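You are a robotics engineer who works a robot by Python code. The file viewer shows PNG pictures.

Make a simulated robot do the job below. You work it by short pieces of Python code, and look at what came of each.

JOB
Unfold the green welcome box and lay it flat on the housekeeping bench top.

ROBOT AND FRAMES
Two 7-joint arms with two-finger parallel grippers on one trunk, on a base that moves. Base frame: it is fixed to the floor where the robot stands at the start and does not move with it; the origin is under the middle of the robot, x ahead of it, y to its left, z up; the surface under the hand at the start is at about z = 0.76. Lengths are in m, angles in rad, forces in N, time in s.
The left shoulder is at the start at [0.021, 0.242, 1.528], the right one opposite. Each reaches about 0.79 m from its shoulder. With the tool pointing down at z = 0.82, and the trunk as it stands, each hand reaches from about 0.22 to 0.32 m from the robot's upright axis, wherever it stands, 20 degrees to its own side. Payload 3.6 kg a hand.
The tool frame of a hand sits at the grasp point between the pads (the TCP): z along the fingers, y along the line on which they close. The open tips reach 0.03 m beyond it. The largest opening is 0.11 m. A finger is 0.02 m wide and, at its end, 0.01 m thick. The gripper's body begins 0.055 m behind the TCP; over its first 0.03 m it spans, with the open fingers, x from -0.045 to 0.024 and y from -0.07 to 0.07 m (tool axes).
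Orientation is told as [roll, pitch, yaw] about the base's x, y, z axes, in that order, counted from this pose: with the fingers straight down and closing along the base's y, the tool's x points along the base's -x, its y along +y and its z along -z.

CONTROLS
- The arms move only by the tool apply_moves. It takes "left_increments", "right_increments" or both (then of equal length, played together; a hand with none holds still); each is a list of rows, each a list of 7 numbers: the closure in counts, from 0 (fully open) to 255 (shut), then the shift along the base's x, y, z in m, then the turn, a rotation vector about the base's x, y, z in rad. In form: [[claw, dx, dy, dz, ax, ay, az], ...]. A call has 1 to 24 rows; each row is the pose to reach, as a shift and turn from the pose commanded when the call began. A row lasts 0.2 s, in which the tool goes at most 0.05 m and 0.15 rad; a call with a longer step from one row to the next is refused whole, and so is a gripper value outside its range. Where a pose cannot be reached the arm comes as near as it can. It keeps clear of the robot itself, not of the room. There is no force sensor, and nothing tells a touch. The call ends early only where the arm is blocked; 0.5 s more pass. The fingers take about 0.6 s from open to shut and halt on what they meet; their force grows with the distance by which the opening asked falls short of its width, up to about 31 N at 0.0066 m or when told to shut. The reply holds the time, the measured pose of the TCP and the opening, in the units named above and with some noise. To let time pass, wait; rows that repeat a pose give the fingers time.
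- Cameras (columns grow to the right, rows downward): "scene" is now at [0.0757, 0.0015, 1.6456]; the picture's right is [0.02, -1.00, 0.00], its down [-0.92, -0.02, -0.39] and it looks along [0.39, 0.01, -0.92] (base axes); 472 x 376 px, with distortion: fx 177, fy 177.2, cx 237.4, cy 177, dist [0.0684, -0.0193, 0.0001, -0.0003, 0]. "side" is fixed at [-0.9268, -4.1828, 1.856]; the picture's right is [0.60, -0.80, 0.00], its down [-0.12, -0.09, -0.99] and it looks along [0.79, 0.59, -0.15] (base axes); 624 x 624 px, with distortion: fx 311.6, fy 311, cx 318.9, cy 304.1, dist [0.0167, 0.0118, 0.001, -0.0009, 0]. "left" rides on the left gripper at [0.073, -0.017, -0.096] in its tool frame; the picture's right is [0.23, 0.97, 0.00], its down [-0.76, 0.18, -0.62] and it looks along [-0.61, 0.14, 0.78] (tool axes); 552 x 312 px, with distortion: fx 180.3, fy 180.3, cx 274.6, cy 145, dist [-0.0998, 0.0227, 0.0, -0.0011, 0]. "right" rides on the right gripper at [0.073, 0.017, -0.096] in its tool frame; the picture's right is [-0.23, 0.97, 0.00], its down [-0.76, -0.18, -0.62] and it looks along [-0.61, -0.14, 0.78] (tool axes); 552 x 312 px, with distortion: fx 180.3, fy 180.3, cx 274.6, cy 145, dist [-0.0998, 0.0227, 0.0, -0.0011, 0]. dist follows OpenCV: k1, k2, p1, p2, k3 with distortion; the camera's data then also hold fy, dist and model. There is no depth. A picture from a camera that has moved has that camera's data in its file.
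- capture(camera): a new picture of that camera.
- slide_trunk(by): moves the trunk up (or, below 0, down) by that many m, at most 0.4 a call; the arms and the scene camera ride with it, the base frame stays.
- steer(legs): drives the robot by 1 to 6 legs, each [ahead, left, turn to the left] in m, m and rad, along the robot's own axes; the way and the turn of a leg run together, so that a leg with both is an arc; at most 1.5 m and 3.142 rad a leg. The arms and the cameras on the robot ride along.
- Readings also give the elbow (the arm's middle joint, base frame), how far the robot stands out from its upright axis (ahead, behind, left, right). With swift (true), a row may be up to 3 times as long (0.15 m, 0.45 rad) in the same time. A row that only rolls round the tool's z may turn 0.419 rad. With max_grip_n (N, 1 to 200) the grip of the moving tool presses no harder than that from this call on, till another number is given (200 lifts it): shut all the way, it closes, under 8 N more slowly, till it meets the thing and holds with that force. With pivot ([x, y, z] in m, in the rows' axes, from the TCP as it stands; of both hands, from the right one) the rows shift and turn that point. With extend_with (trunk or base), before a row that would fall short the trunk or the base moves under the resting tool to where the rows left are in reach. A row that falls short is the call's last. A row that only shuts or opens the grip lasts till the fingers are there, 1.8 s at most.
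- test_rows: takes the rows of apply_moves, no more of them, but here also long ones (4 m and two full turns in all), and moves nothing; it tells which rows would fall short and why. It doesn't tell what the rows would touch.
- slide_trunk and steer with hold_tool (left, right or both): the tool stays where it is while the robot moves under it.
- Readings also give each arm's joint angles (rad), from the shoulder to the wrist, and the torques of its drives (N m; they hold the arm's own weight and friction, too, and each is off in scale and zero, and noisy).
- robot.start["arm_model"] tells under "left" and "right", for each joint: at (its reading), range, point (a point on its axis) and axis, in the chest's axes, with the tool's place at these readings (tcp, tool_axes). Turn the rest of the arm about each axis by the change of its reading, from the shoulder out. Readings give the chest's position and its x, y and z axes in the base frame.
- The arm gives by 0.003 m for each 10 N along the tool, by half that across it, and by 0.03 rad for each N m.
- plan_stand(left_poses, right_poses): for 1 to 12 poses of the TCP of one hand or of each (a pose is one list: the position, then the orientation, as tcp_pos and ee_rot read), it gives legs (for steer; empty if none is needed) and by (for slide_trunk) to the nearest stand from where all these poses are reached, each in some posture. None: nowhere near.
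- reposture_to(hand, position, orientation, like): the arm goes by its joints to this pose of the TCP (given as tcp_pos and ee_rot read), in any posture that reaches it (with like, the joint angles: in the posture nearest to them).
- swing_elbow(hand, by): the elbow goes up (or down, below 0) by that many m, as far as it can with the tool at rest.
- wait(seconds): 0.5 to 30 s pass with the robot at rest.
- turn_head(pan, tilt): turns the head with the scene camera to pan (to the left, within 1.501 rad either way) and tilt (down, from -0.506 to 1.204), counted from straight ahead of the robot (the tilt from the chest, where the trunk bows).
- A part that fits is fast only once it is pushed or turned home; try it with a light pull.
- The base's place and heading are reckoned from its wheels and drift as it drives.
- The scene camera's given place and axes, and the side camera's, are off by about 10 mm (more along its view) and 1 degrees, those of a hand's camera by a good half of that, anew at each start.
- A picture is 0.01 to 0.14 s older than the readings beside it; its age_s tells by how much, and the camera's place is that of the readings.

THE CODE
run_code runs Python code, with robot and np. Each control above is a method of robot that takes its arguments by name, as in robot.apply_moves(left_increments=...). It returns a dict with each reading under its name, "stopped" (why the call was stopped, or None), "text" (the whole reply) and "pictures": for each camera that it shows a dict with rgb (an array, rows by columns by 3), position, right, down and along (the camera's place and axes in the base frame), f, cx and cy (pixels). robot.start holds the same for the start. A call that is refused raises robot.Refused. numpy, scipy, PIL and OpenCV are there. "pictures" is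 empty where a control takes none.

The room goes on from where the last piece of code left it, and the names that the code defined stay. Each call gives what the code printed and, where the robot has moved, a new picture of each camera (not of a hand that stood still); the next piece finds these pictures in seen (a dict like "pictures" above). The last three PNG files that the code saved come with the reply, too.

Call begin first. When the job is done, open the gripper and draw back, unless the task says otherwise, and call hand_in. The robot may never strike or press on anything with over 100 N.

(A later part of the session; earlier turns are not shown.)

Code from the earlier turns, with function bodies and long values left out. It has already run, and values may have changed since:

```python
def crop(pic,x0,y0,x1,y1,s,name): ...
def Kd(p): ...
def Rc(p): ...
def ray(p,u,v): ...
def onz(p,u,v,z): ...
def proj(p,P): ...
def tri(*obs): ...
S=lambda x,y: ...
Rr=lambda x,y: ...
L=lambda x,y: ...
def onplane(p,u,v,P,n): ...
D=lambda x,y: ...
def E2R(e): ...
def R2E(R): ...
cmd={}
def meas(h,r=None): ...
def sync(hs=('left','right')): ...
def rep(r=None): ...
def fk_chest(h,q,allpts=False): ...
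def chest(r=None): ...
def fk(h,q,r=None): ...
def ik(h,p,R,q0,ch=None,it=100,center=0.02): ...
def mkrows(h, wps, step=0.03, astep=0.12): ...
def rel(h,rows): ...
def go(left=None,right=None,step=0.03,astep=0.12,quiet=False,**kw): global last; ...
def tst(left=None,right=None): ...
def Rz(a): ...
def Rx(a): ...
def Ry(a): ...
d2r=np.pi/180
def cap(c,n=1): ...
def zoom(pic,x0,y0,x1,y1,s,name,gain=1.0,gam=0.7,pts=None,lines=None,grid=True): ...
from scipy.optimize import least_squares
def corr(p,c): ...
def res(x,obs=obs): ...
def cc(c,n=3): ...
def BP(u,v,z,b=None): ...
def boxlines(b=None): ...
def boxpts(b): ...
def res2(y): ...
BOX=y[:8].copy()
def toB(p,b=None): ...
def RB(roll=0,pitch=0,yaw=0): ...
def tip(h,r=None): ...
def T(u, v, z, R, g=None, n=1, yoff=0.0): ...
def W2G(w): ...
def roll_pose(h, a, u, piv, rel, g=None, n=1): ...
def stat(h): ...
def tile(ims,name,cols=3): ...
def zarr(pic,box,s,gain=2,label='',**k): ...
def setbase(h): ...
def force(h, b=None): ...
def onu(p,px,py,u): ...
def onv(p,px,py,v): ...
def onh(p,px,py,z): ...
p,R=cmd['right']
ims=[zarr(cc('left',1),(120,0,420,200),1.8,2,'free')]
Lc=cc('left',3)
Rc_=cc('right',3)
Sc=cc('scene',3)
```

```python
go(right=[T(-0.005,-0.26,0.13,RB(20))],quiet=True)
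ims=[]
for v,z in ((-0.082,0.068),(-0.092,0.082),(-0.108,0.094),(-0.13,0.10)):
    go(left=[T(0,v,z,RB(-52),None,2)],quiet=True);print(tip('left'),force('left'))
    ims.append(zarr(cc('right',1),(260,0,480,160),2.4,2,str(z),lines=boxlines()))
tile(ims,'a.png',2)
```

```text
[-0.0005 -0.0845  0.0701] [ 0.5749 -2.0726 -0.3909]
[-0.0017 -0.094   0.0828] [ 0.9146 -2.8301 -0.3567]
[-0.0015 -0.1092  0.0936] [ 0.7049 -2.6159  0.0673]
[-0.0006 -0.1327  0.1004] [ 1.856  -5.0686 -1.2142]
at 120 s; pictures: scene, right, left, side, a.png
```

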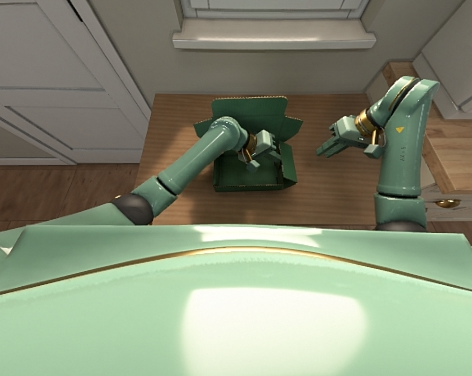

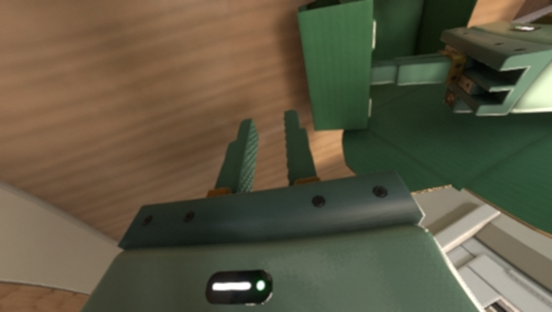

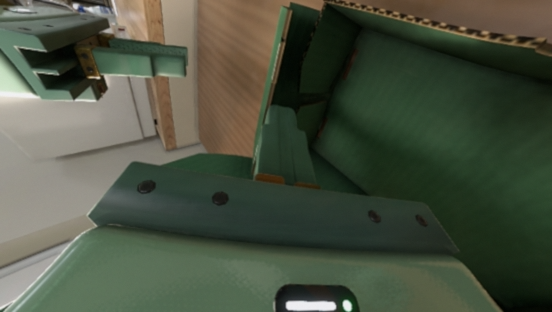

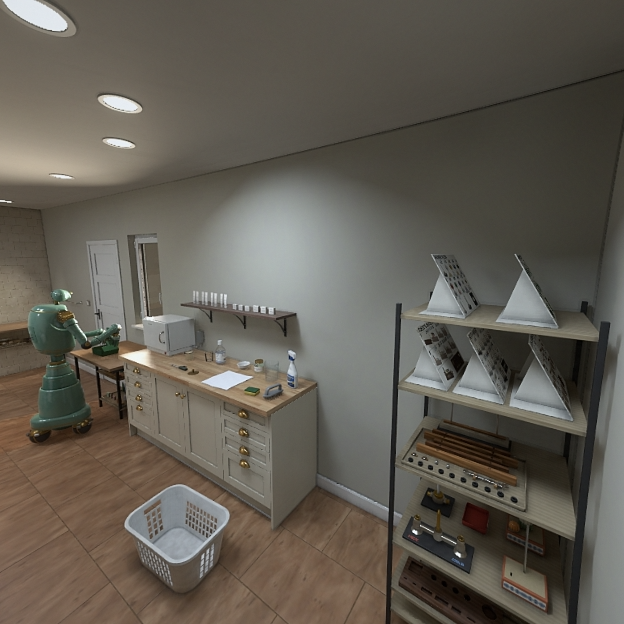

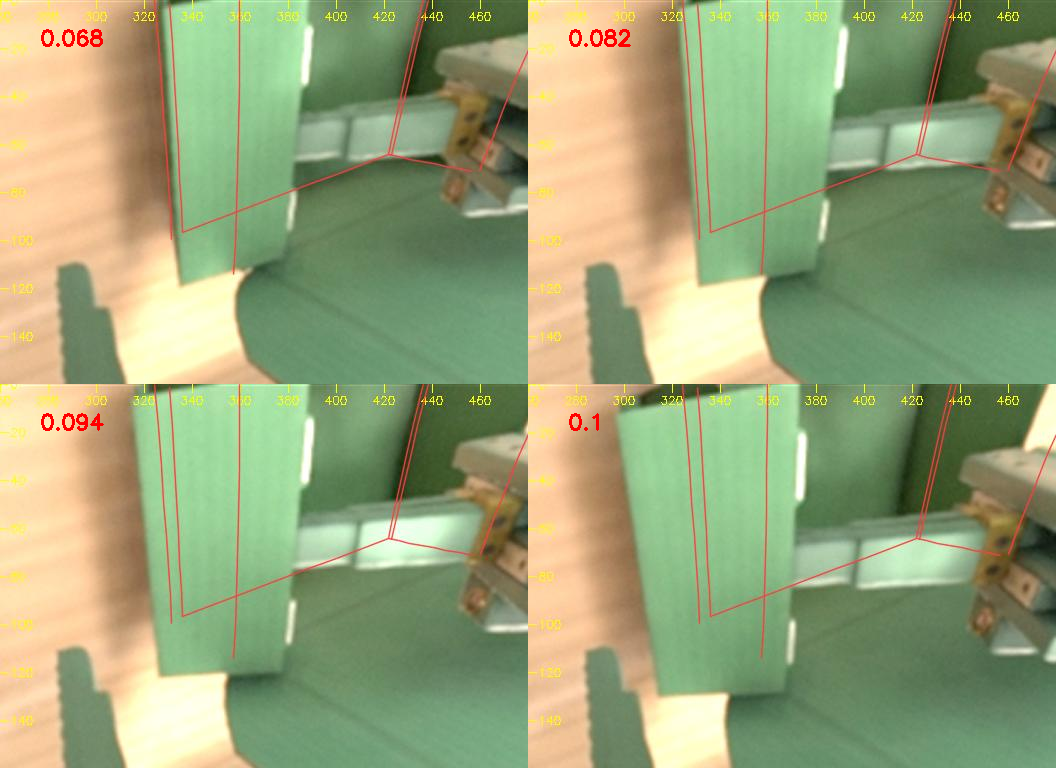

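```python
go(left=[T(0,-0.09,0.085,RB(-52)),T(0,-0.06,0.09,RB(-45)),T(-0.015,0.0,0.11,RB(0))],step=0.015,quiet=True)
Lc=cc('left',3);Rc_=cc('right',3);Sc=cc('scene',3)
zoom(Lc,0,0,500,200,2.2,'a.png',gain=2,lines=boxlines());zoom(Rc_,260,0,500,160,4,'b.png',gain=2);zoom(Sc,190,90,320,200,7,'c.png',gain=1.8,lines=boxlines())
```

```text
at 123 s; pictures: scene, left, side, a.png, b.png, c.png
```

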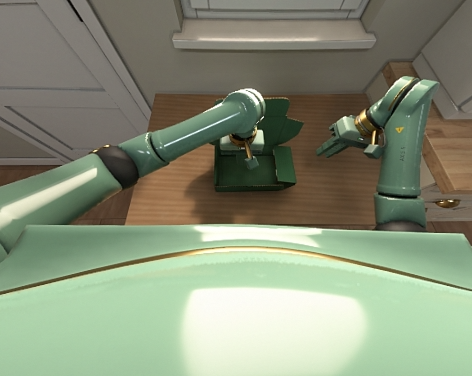

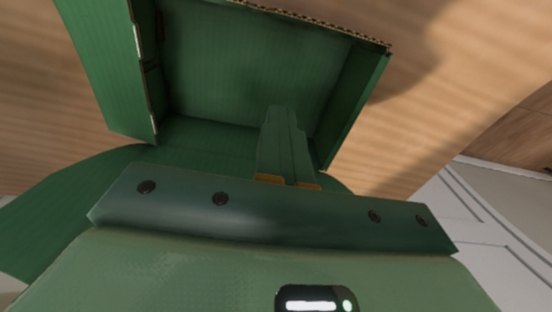

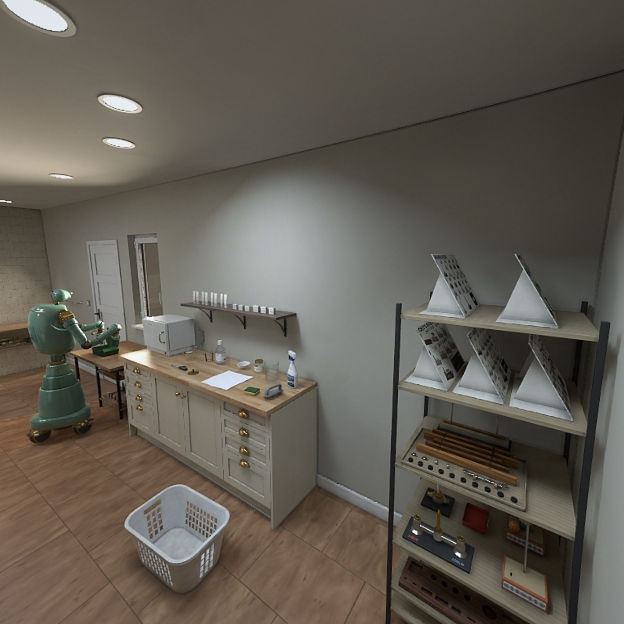

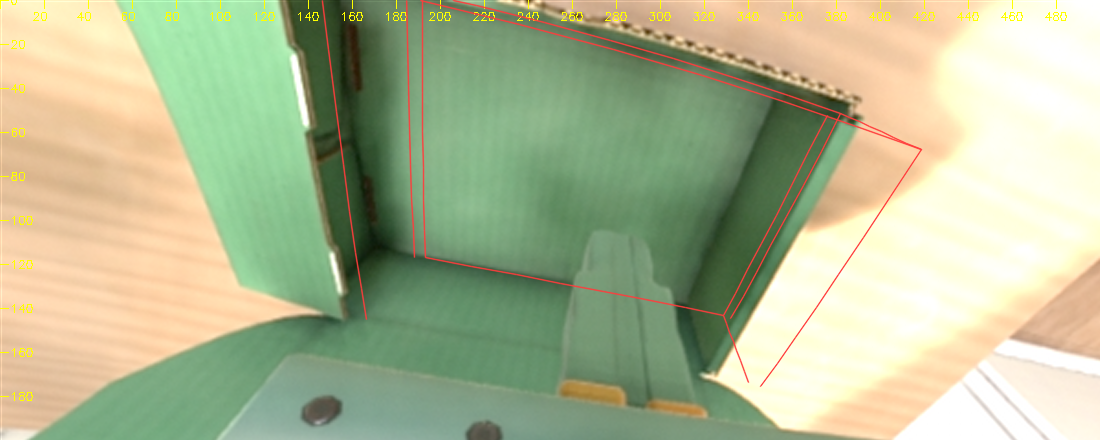

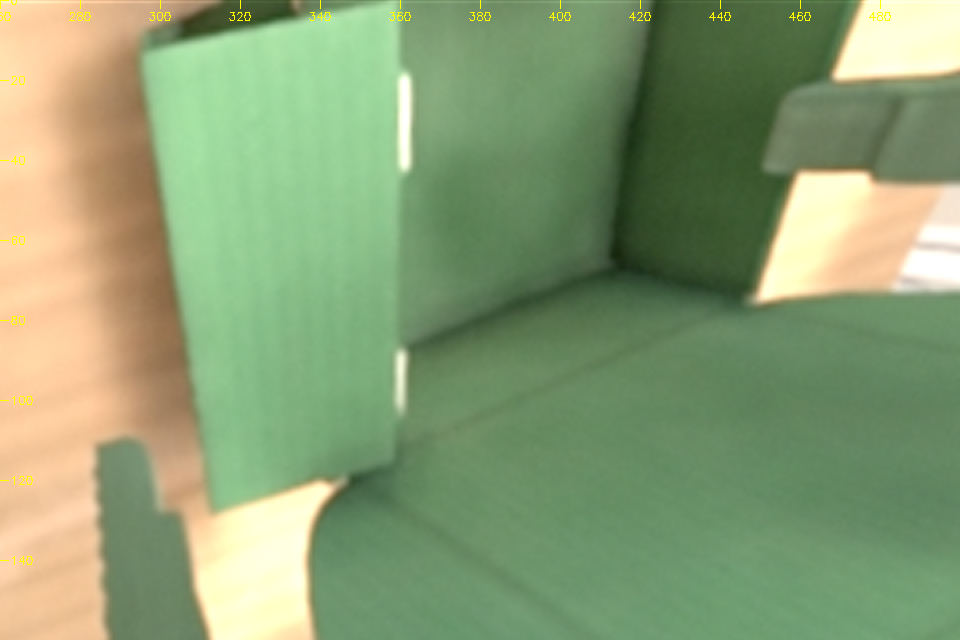

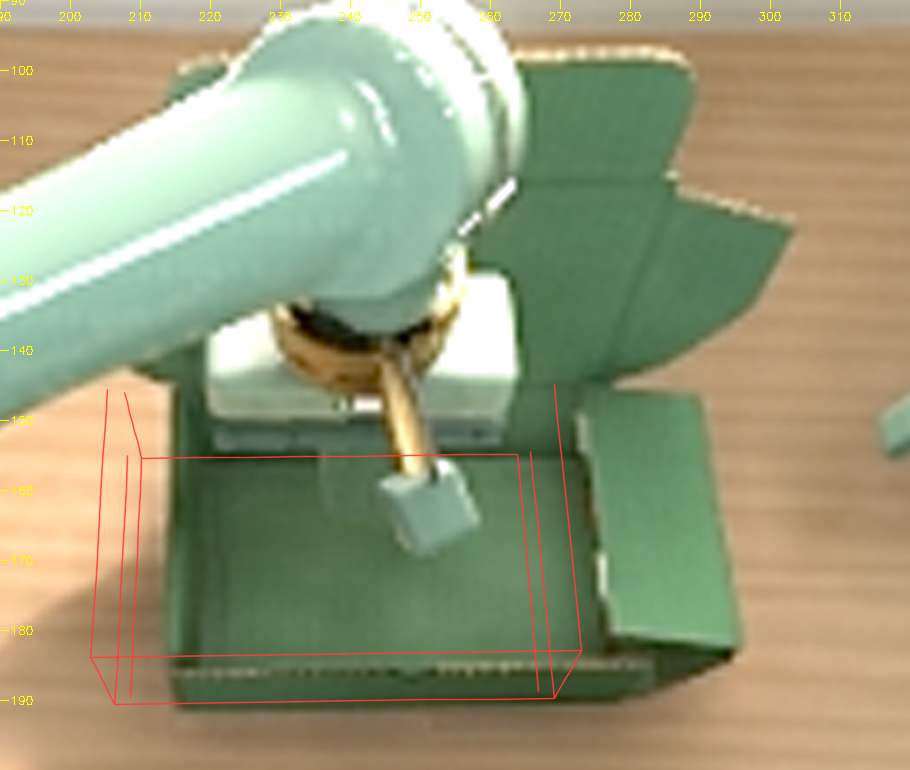

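```python
def fitbox(ob,apply=True):
    # ob: (picture,(u,v,z),px,py)
    def f(b):
        B=BOX.copy();B[:3]=b
        return np.concatenate([proj(p,BP(*P,b=B))[0]-[a,c] for p,P,a,c in ob])
    s=least_squares(f,BOX[:3]);print(s.x,np.round(s.fun,1))
    if apply:BOX[:3]=s.x
fitbox([(Lc,(-0.070,0.116,0.0715),391,56),(Lc,(0.072,0.116,0.0715),326,170),(Lc,(-0.0245,-0.108,0.003),163,41.5),(Lc,(0.0245,-0.108,0.003),167.5,80),(Rc_,(0.072,0.107,0.003),413,67)])
print('edge',toB(tri((Lc,156,145),(Rc_,358,116.5))[0]),'hinge',toB(tri((Lc,108.5,129),(Rc_,313.5,128))[0]))
go(left=[T(-0.005,0.05,0.09,RB(),W2G(0.04)),T(-0.005,0.055,0.012,RB())],quiet=True);setbase('left')
go(left=[T(-0.007,0.057,-0.002,RB(),None,3)],right=[T(-0.01,-0.16,0.13,RB(0),255),T(-0.01,-0.07,0.125,RB(0),255)],quiet=True);print(force('left'),tip('left'));rep()
```

```text
[ 0.4048 -0.2316  0.0606] [-0.8  0.6  1.5 -0.2 -0.  -1.1  0.   0.8 -1.6 -0.9]
edge [ 0.0704 -0.0926  0.0791] hinge [ 0.0699 -0.1567  0.0647]
[  0.0252  -0.8964 -10.7762] [-0.0067  0.0543  0.003 ]
t 126.5 stopped None
  left [ 0.3947 -0.1778  0.793 ] [ 0.002 -0.004  0.06 ] w 0.0399 err [ 0.3 -2.7  5. ] elbow [0.2327 0.0641 1.0046] q [ 0.68  0.14 -1.13  1.43  1.2  -1.92  1.73]
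  right [ 0.4004 -0.3018  0.9177] [0.004 0.006 0.058] w 0.0 err [1.4 0.2 2.7] elbow [ 0.2118 -0.4904  0.9968] q [ 0.56  0.22 -0.68  1.87  2.36  2.88  2.62]
at 126 s; pictures: scene, right, left, side
```

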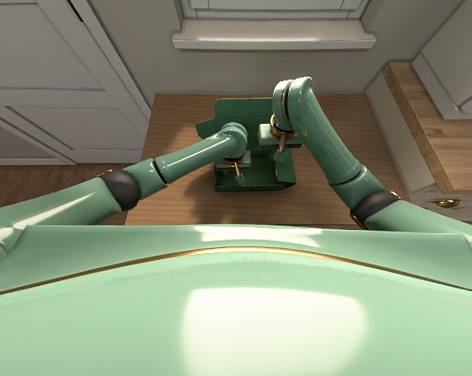

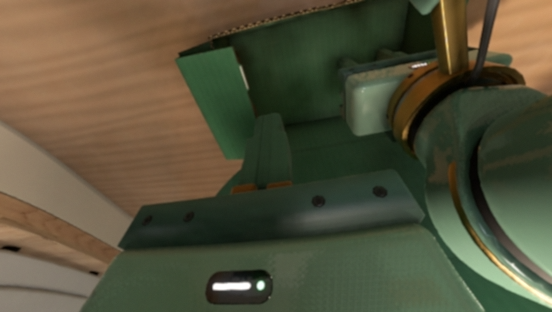

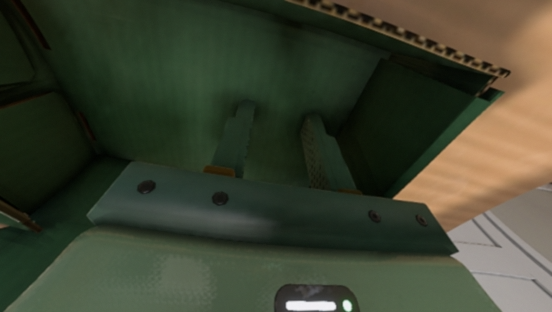

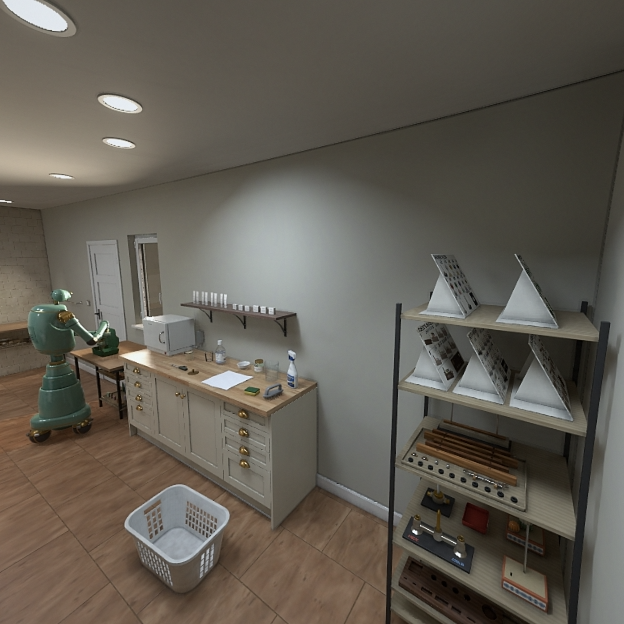

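```python
go(right=[T(0,-0.072,0.064,RB())],quiet=True);setbase('right')
ims=[]
for v,z in ((-0.092,0.071),(-0.112,0.074),(-0.135,0.068),(-0.16,0.052),(-0.19,0.04),(-0.215,0.028)):
    go(right=[T(0,v,z,RB(),None,2)],quiet=True);print(tip('right'),force('right'))
    ims.append(zarr(cc('right',1),(150,0,400,190),1.5,2,str(v)))
tile(ims,'a.png',3)
```

```text
[ 0.0016 -0.0904  0.0713] [-0.4532 -0.9537  1.3686]
[ 0.0012 -0.1106  0.0754] [-1.9601 -2.11    2.019 ]
[-0.0005 -0.1346  0.069 ] [-2.0821 -2.2111  2.1838]
[ 0.0005 -0.1591  0.0515] [-2.7475 -2.7727  2.3665]
[ 0.0025 -0.1885  0.0412] [-4.0299 -2.8893  2.5788]
[ 0.0019 -0.2142  0.0278] [-3.439  -3.4771  4.5069]
at 133 s; pictures: scene, right, side, a.png
```

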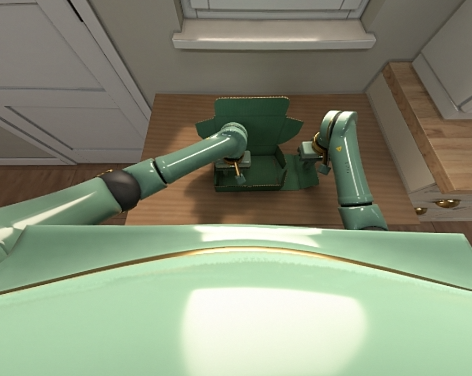

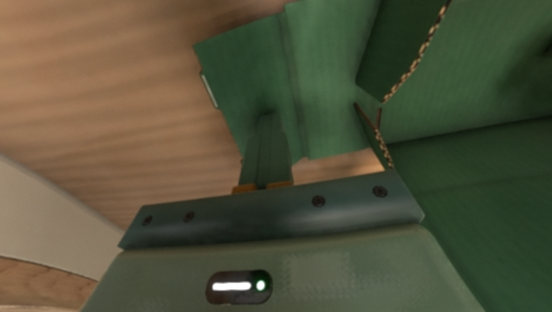

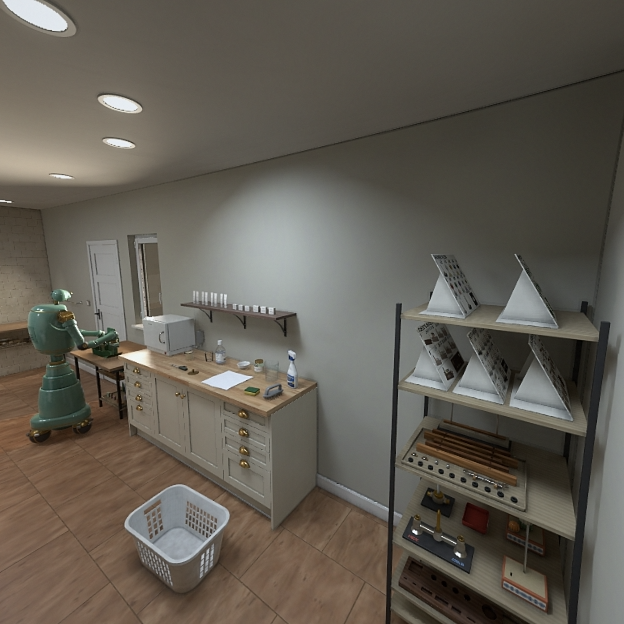

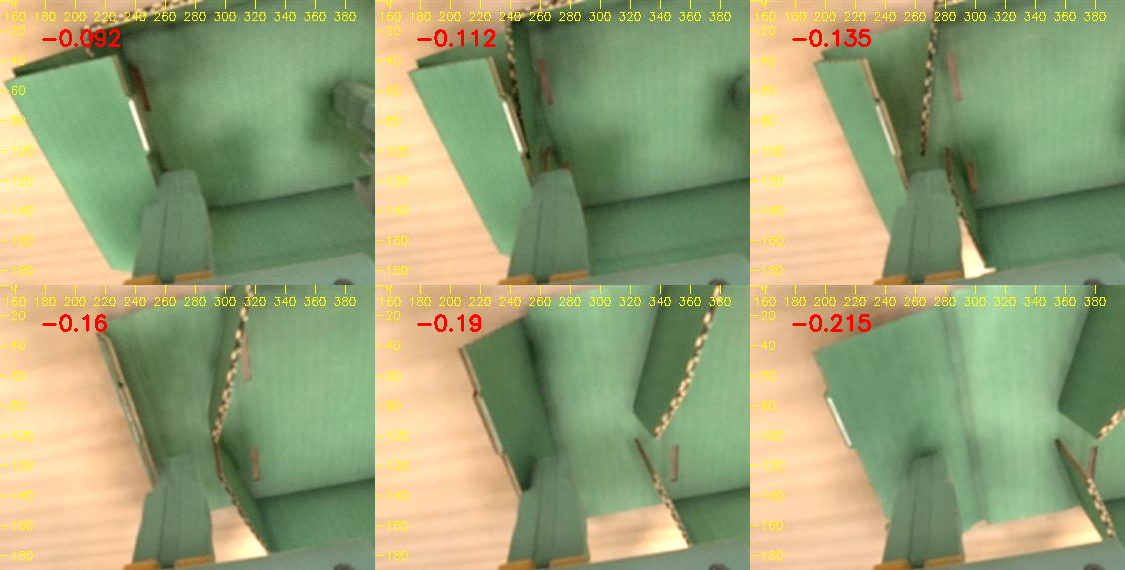

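```python
go(right=[T(0,-0.225,0.015,RB(),None,2),T(0,-0.228,0.008,RB(),None,2)],quiet=True);setbase('right')
go(right=[T(0,-0.228,0.0,RB(),None,2)],quiet=True);print(tip('right'),force('right'))
Rc_=cc('right',2);zoom(Rc_,140,0,440,190,3.3,'a.png',gain=2)
last=robot.wait(seconds=3)
go(right=[T(0,-0.225,0.03,RB()),T(0,-0.21,0.07,RB()),T(-0.02,-0.21,0.12,RB())],step=0.012,quiet=True)
Rc_=cc('right',2);zoom(Rc_,140,0,440,190,3.3,'b.png',gain=2)
Sc=cc('scene',3);zoom(Sc,200,90,340,200,7,'c.png',gain=1.8)
```

```text
[ 0.0011 -0.2288  0.0032] [ 2.3798 -0.0435 -7.4374]
at 140 s; pictures: scene, right, side, a.png, b.png, c.png
```

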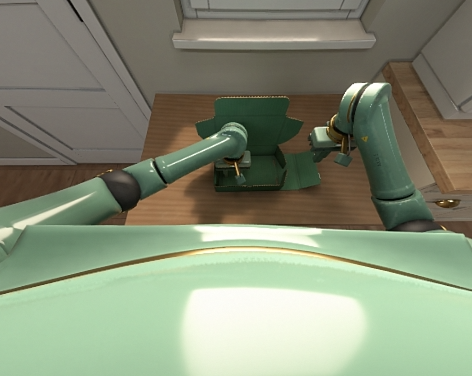

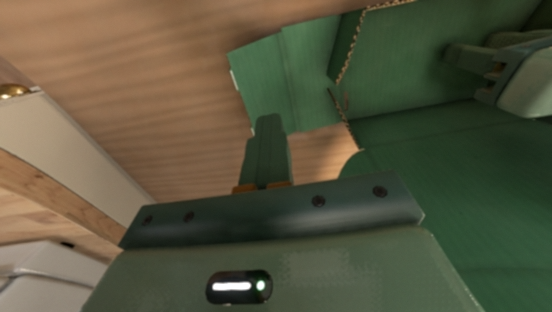

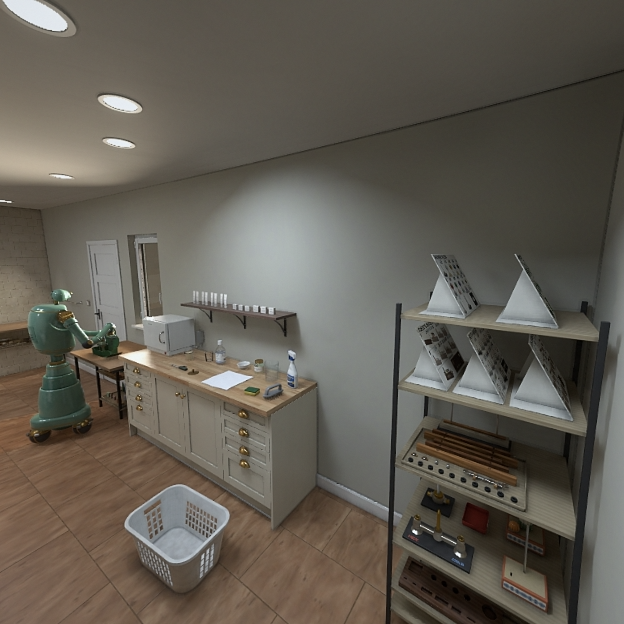

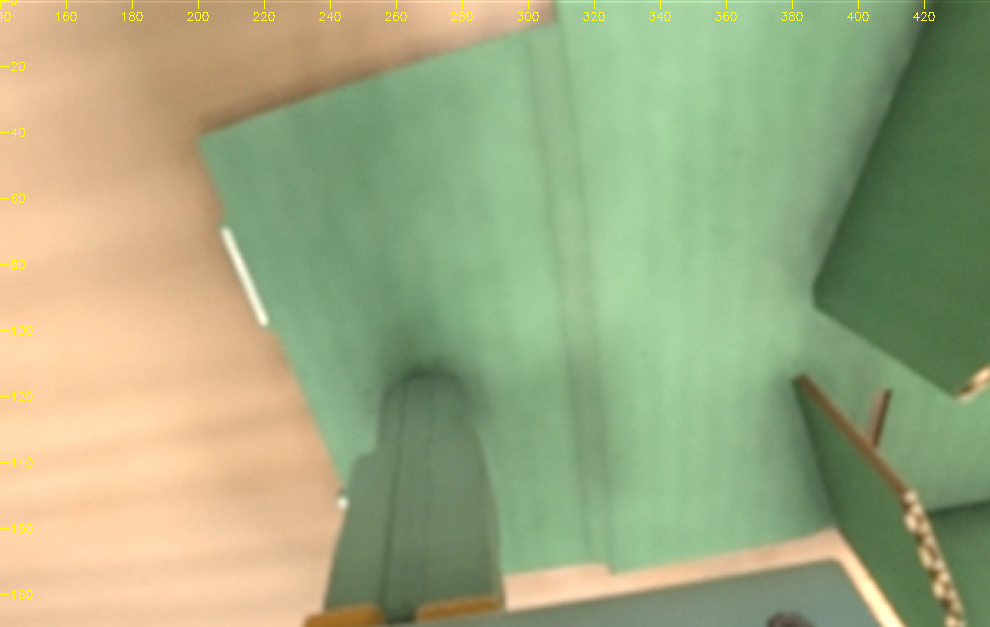

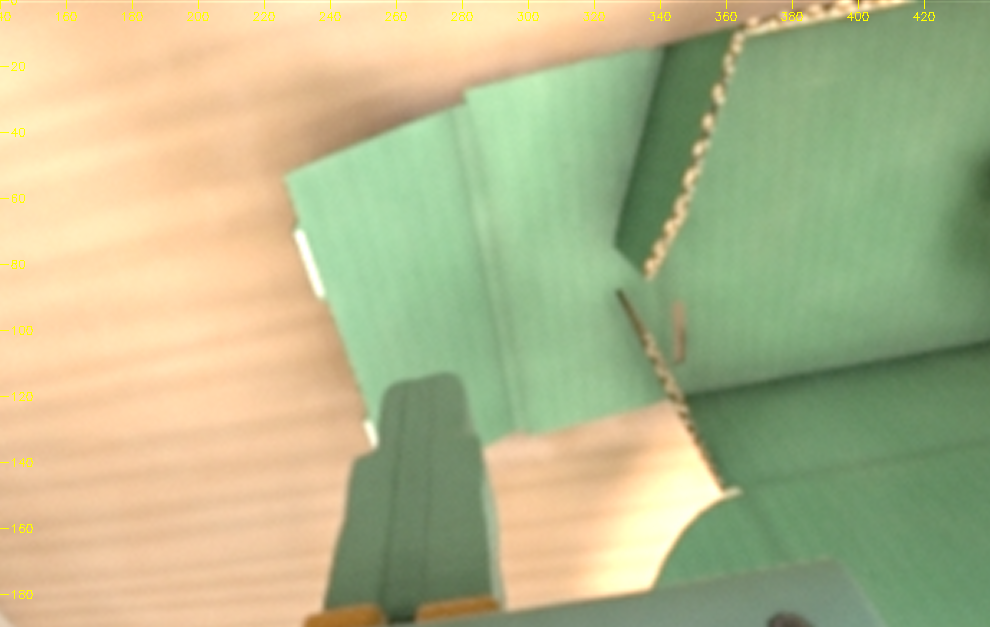

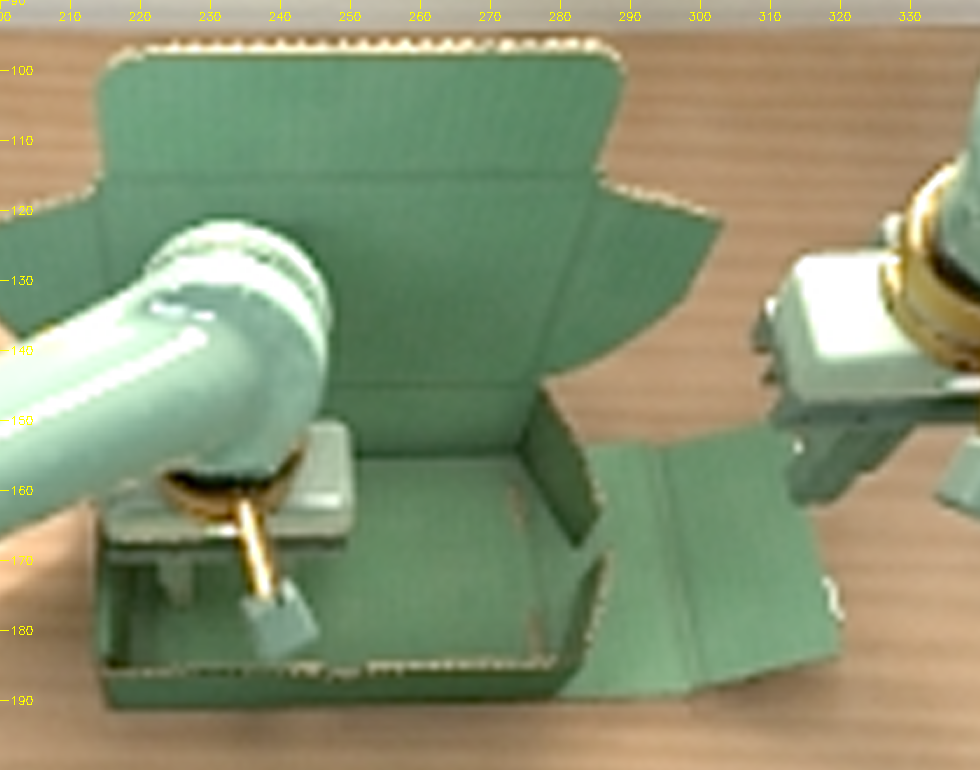

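```python
for nm,a,b in [('flap front',(226.5,53),(320,183)),('wall front',(281,27),(299,189)),('wall back',(298,132),(293.5,153.5))]:
    X,e=tri((Rc_,*a),(Sc,*b));print(nm,toB(X),e)
print(onu(Rc_,226.5,53,-0.070),onu(Rc_,281,27,-0.075),onu(Rc_,298,132,0.074))
```

```text
flap front [-0.0704 -0.2435  0.0521] [0.0021, 0.0021]
wall front [-0.0775 -0.184   0.0162] [0.0016, 0.0016]
wall back [ 0.0645 -0.1869  0.0214] [0.0002, 0.0002]
[-0.07   -0.2397  0.0597] [-0.075  -0.183  -0.0002] [ 0.074  -0.1869  0.0074]
at 140 s; pictures: none, as the robot has not moved
```

```python
import time
t0=time.time()
go(right=[T(0,-0.205,0.07,RB(),W2G(0.025)),T(0,-0.205,0.008,RB())],step=0.02,quiet=True);setbase('right')
go(right=[T(-0.002,-0.205,-0.007,RB(),None,3)],quiet=True);print(tip('right'),force('right'))
Rp=cc('right',2);zoom(Rp,140,0,440,190,3.3,'a.png',gain=2)
last=robot.wait(seconds=20)
go(right=[T(0,-0.205,0.03,RB()),T(0,-0.21,0.07,RB()),T(-0.02,-0.21,0.12,RB())],step=0.012,quiet=True)
Rc2=cc('right',2);zoom(Rc2,140,0,440,190,3.3,'b.png',gain=2)
Sc=cc('scene',3);zoom(Sc,200,90,340,200,7,'c.png',gain=1.8)
print(time.time()-t0)
```

```text
[ 0.0001 -0.2037  0.0013] [  2.5425   1.0681 -21.4788]
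58.81974983215332
at 166 s; pictures: scene, right, side, a.png, b.png, c.png
```

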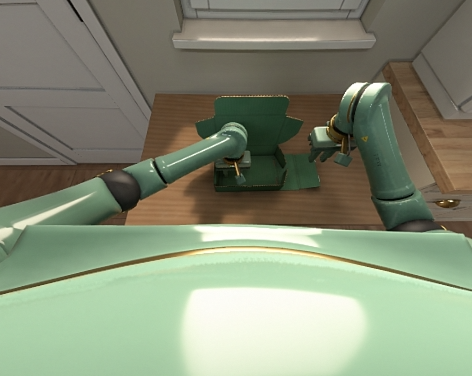

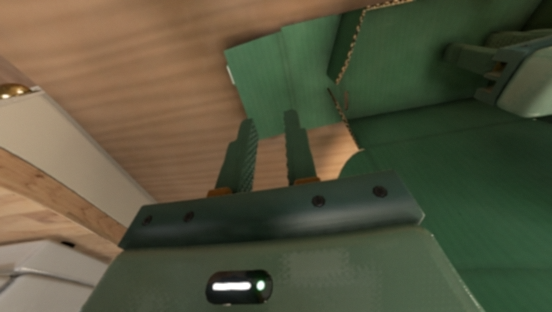

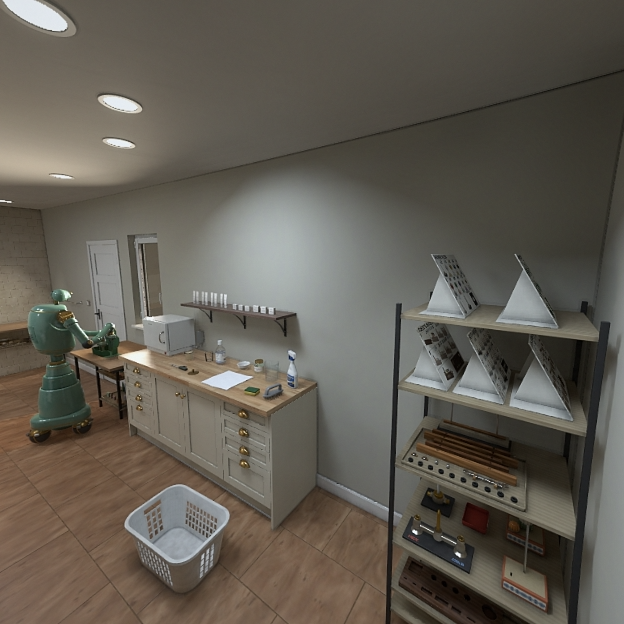

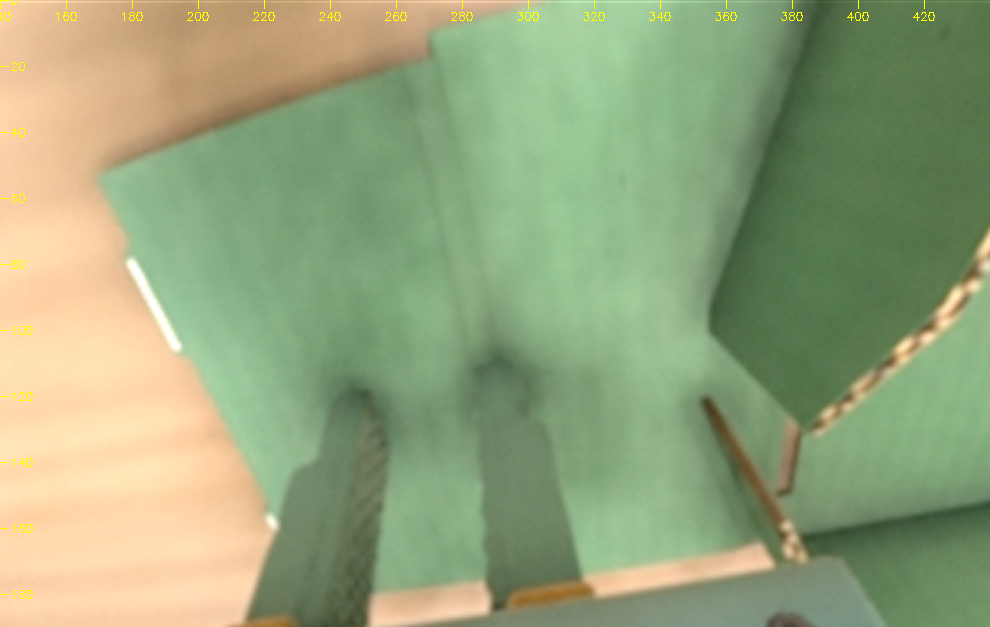

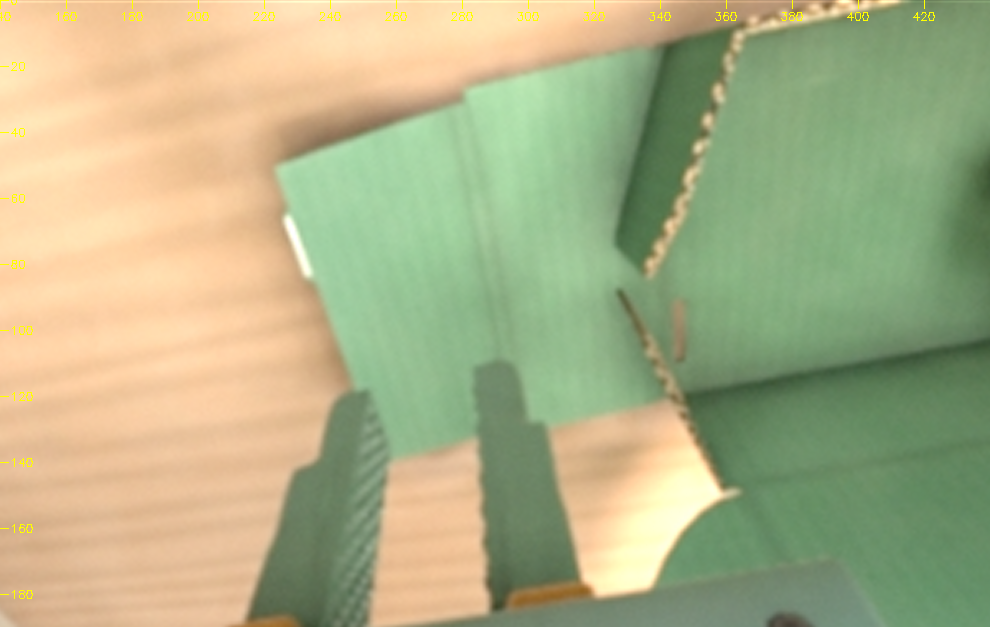

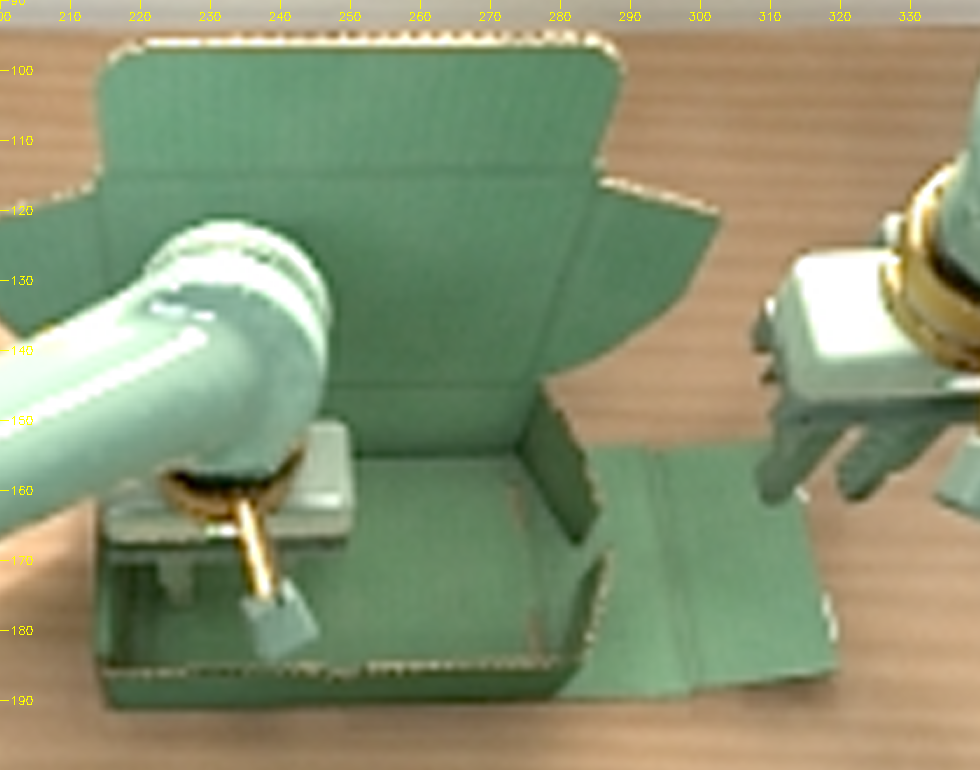

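```python
for nm,a,b in [('flap front',(223.5,49.5),(319.5,186.3)),('wall front',(281,27),(299,189))]:
    X,e=tri((Rc2,*a),(Sc,*b));print(nm,toB(X),e)
print('flat:',onh(Rp,170,53,0.003),onh(Rp,270.5,10,0.003),onh(Rp,281,173,0.003))
print(toB(Rc2['position']),onu(Rc2,223.5,49.5,-0.070))
zoom(cc('side',4),60,310,150,370,10,'a.png',gain=1.3)
```

```text
flap front [-0.0697 -0.2559  0.018 ] [0.0029, 0.0029]
wall front [-0.0765 -0.1839  0.0153] [0.0023, 0.0023]
flat: [-0.0673 -0.255   0.003 ] [-0.0736 -0.1847  0.003 ] [ 0.062  -0.2074  0.003 ]
[-0.092  -0.1855  0.2494] [-0.07   -0.2475  0.0387]
at 166 s; pictures: a.png
```

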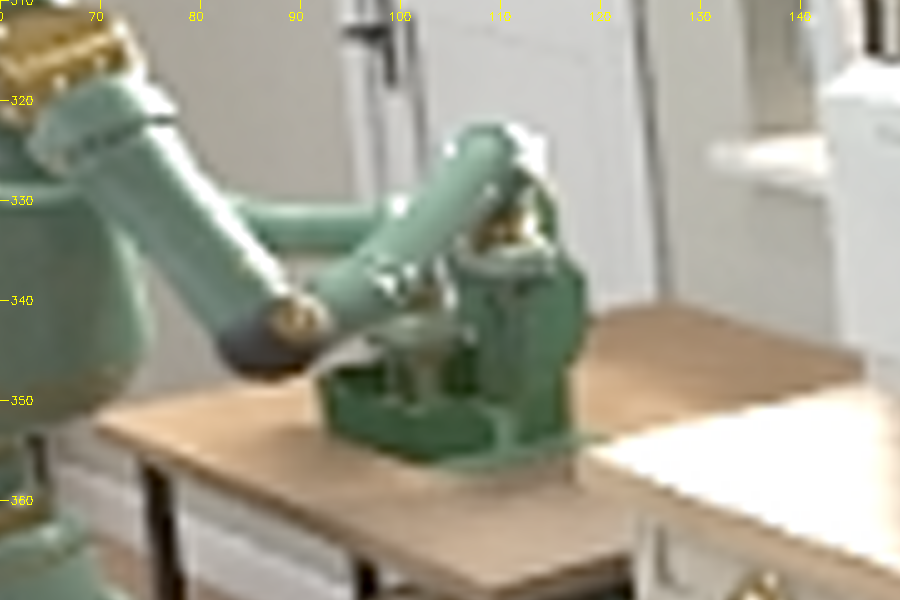

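```python
go(left=[T(-0.005,0.055,0.012,RB(),None,2),T(-0.005,0.06,0.10,RB()),T(-0.005,0.1115,0.10,RB(),W2G(0.03))],quiet=True)
go(right=[T(-0.01,-0.03,0.11,RB(),W2G(0.04)),T(0.005,-0.02,0.012,RB())],quiet=True);go(right=[T(0.005,-0.02,0.009,RB(),None,2)],quiet=True);setbase('right')
go(right=[T(0.003,-0.021,-0.004,RB(),None,3)],quiet=True);print(force('right'),tip('right'))
ref=cc('right',6);Lc=cc('left',3)
zoom(ref,352,0,552,190,5,'a.png',gain=3.5);zoom(Lc,150,0,350,190,4,'b.png',gain=2,lines=boxlines())
```

```text
[  2.0682   2.6919 -17.928 ] [ 0.004  -0.0187  0.0035]
at 172 s; pictures: scene, right, left, side, a.png, b.png
```

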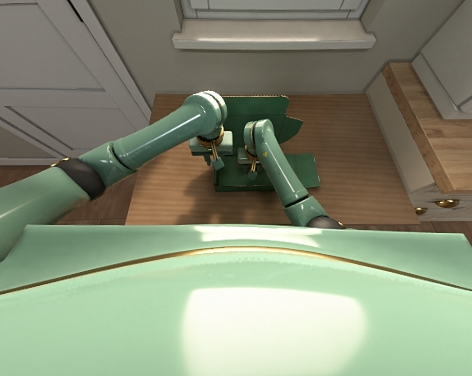

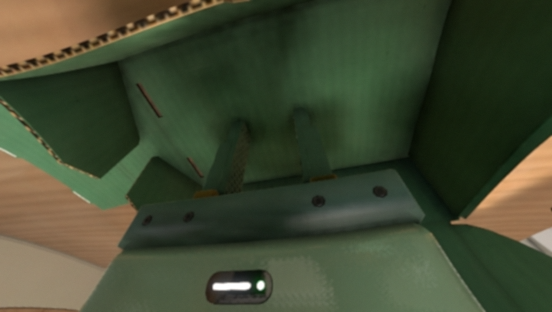

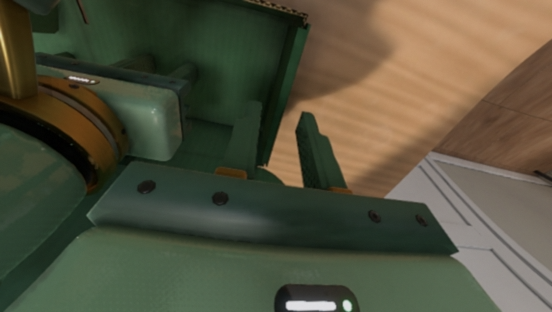

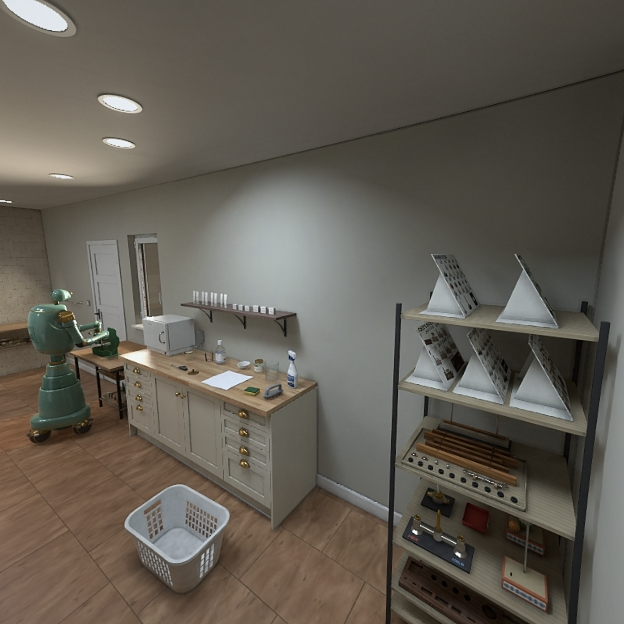

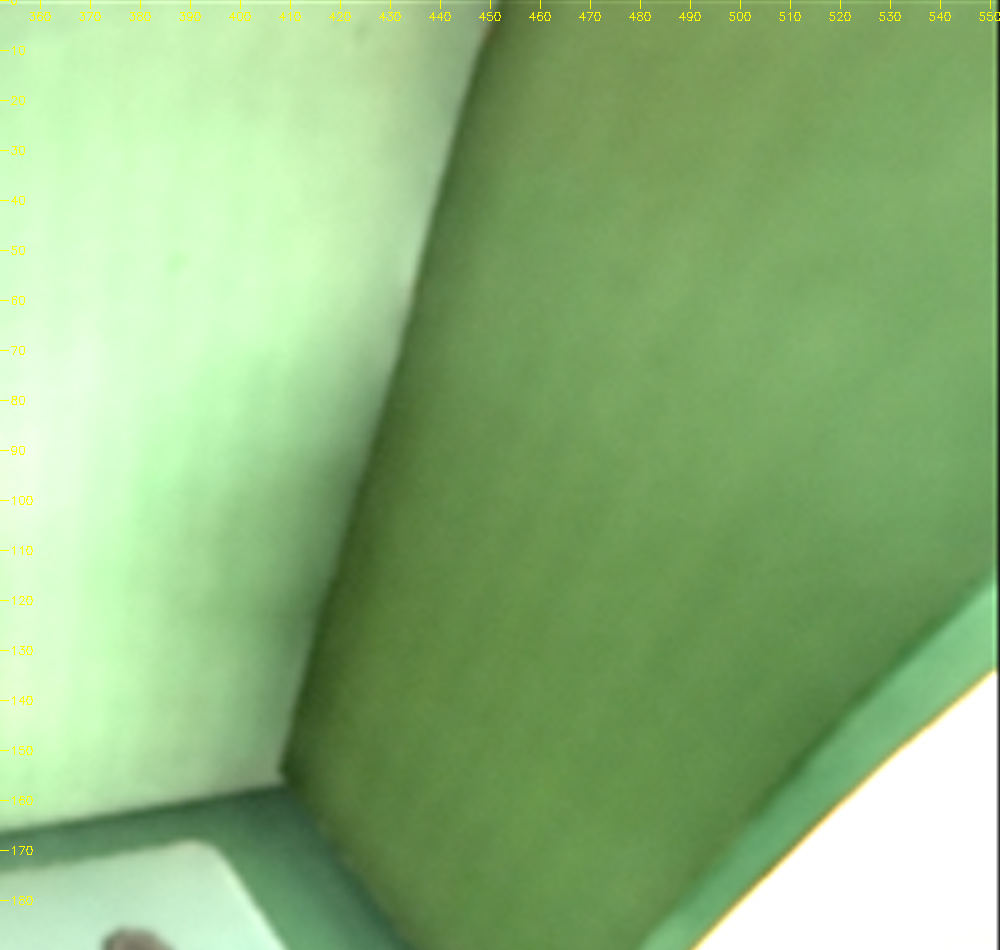

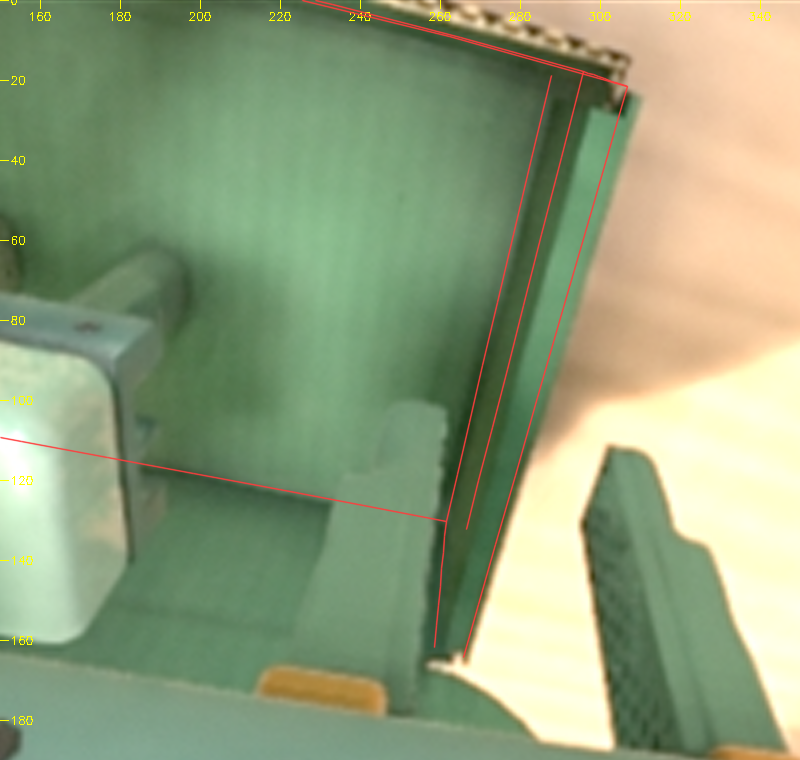

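```python
go(left=[T(-0.005,0.1135,0.0635,RB(4),None,4)],quiet=True);go(left=[(None,None,None,2)],quiet=True);setbase('left');stat('left')
go(left=[(None,None,255)],max_grip_n=200,quiet=True);stat('left');print(force('left'))
BX=(385,85,450,165)
ims=[zarr(ref,BX,5.5,3,'ref')];imsL=[]
for a in (-4,3,10,17,24):
    w=0.009*np.cos(a*d2r)+0.008*np.sin(abs(a)*d2r)
    go(left=[roll_pose('left',a,-0.005,(0.1183,0.0625),(w/2,0),None,1)],quiet=True);stat('left');print('   F',force('left'))
    p=cc('right',3);ims.append(zarr(p,BX,5.5,3,str(a)));imsL.append(zarr(cc('left',1),(275,0,345,70),5,2,str(a)))
tile(ims,'a.png');tile(imsL,'b.png')
```

```text
left tip [-0.0055  0.1116  0.065 ] err [-0.5 -1.9  1.5] rot [ 3.9  0.2 -0. ] w 0.0297 tq [12.47 -1.76  4.06  4.88  0.06  0.    0.04]
left tip [-0.0053  0.1123  0.0627] err [-0.3 -1.2 -0.8] rot [ 4.   0.2 -0.2] w 0.0088 tq [12.34 -3.28  3.89  5.26  0.39  0.51  0.08]
[-0.3106 -2.7552 -0.5119]
left tip [-0.0053  0.1121  0.0627] err [-0.3 -1.4  0.5] rot [ 4.1  0.2 -0.2] w 0.0088 tq [11.54 -3.05  3.38  4.34  0.24  0.7   0.27]
   F [ 1.2755 -4.0495 -5.306 ]
left tip [-0.0058  0.1132  0.0657] err [-0.8 -0.4  2.9] rot [-2.5  0.2 -0.3] w 0.0086 tq [11.11 -1.67  3.94  5.03  0.4   0.78  0.26]
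   F [-0.1313 -3.1603 -3.3858]
left tip [-0.0049  0.1116  0.0643] err [ 0.1 -1.7  0.9] rot [-9.   0.2 -0.2] w 0.009 tq [10.92 -2.55  3.44  5.99  0.76  1.21  0.37]
   F [-1.0638 -5.1318 -2.1542]
left tip [-0.0063  0.1123  0.0651] err [-1.3 -0.8  1. ] rot [-16.2   0.2  -0.3] w 0.0092 tq [10.57 -1.93  3.64  5.83  0.76  1.29  0.27]
   F [-0.7132 -5.4014 -2.2732]
left tip [-0.0046  0.1127  0.0672] err [ 0.4 -0.4  2.4] rot [-23.4   0.1  -0.3] w 0.0097 tq [10.51 -1.1   3.41  6.03  0.88  1.24  0.24]
   F [-1.4718 -4.428  -0.4485]
at 178 s; pictures: scene, left, side, a.png, b.png
```

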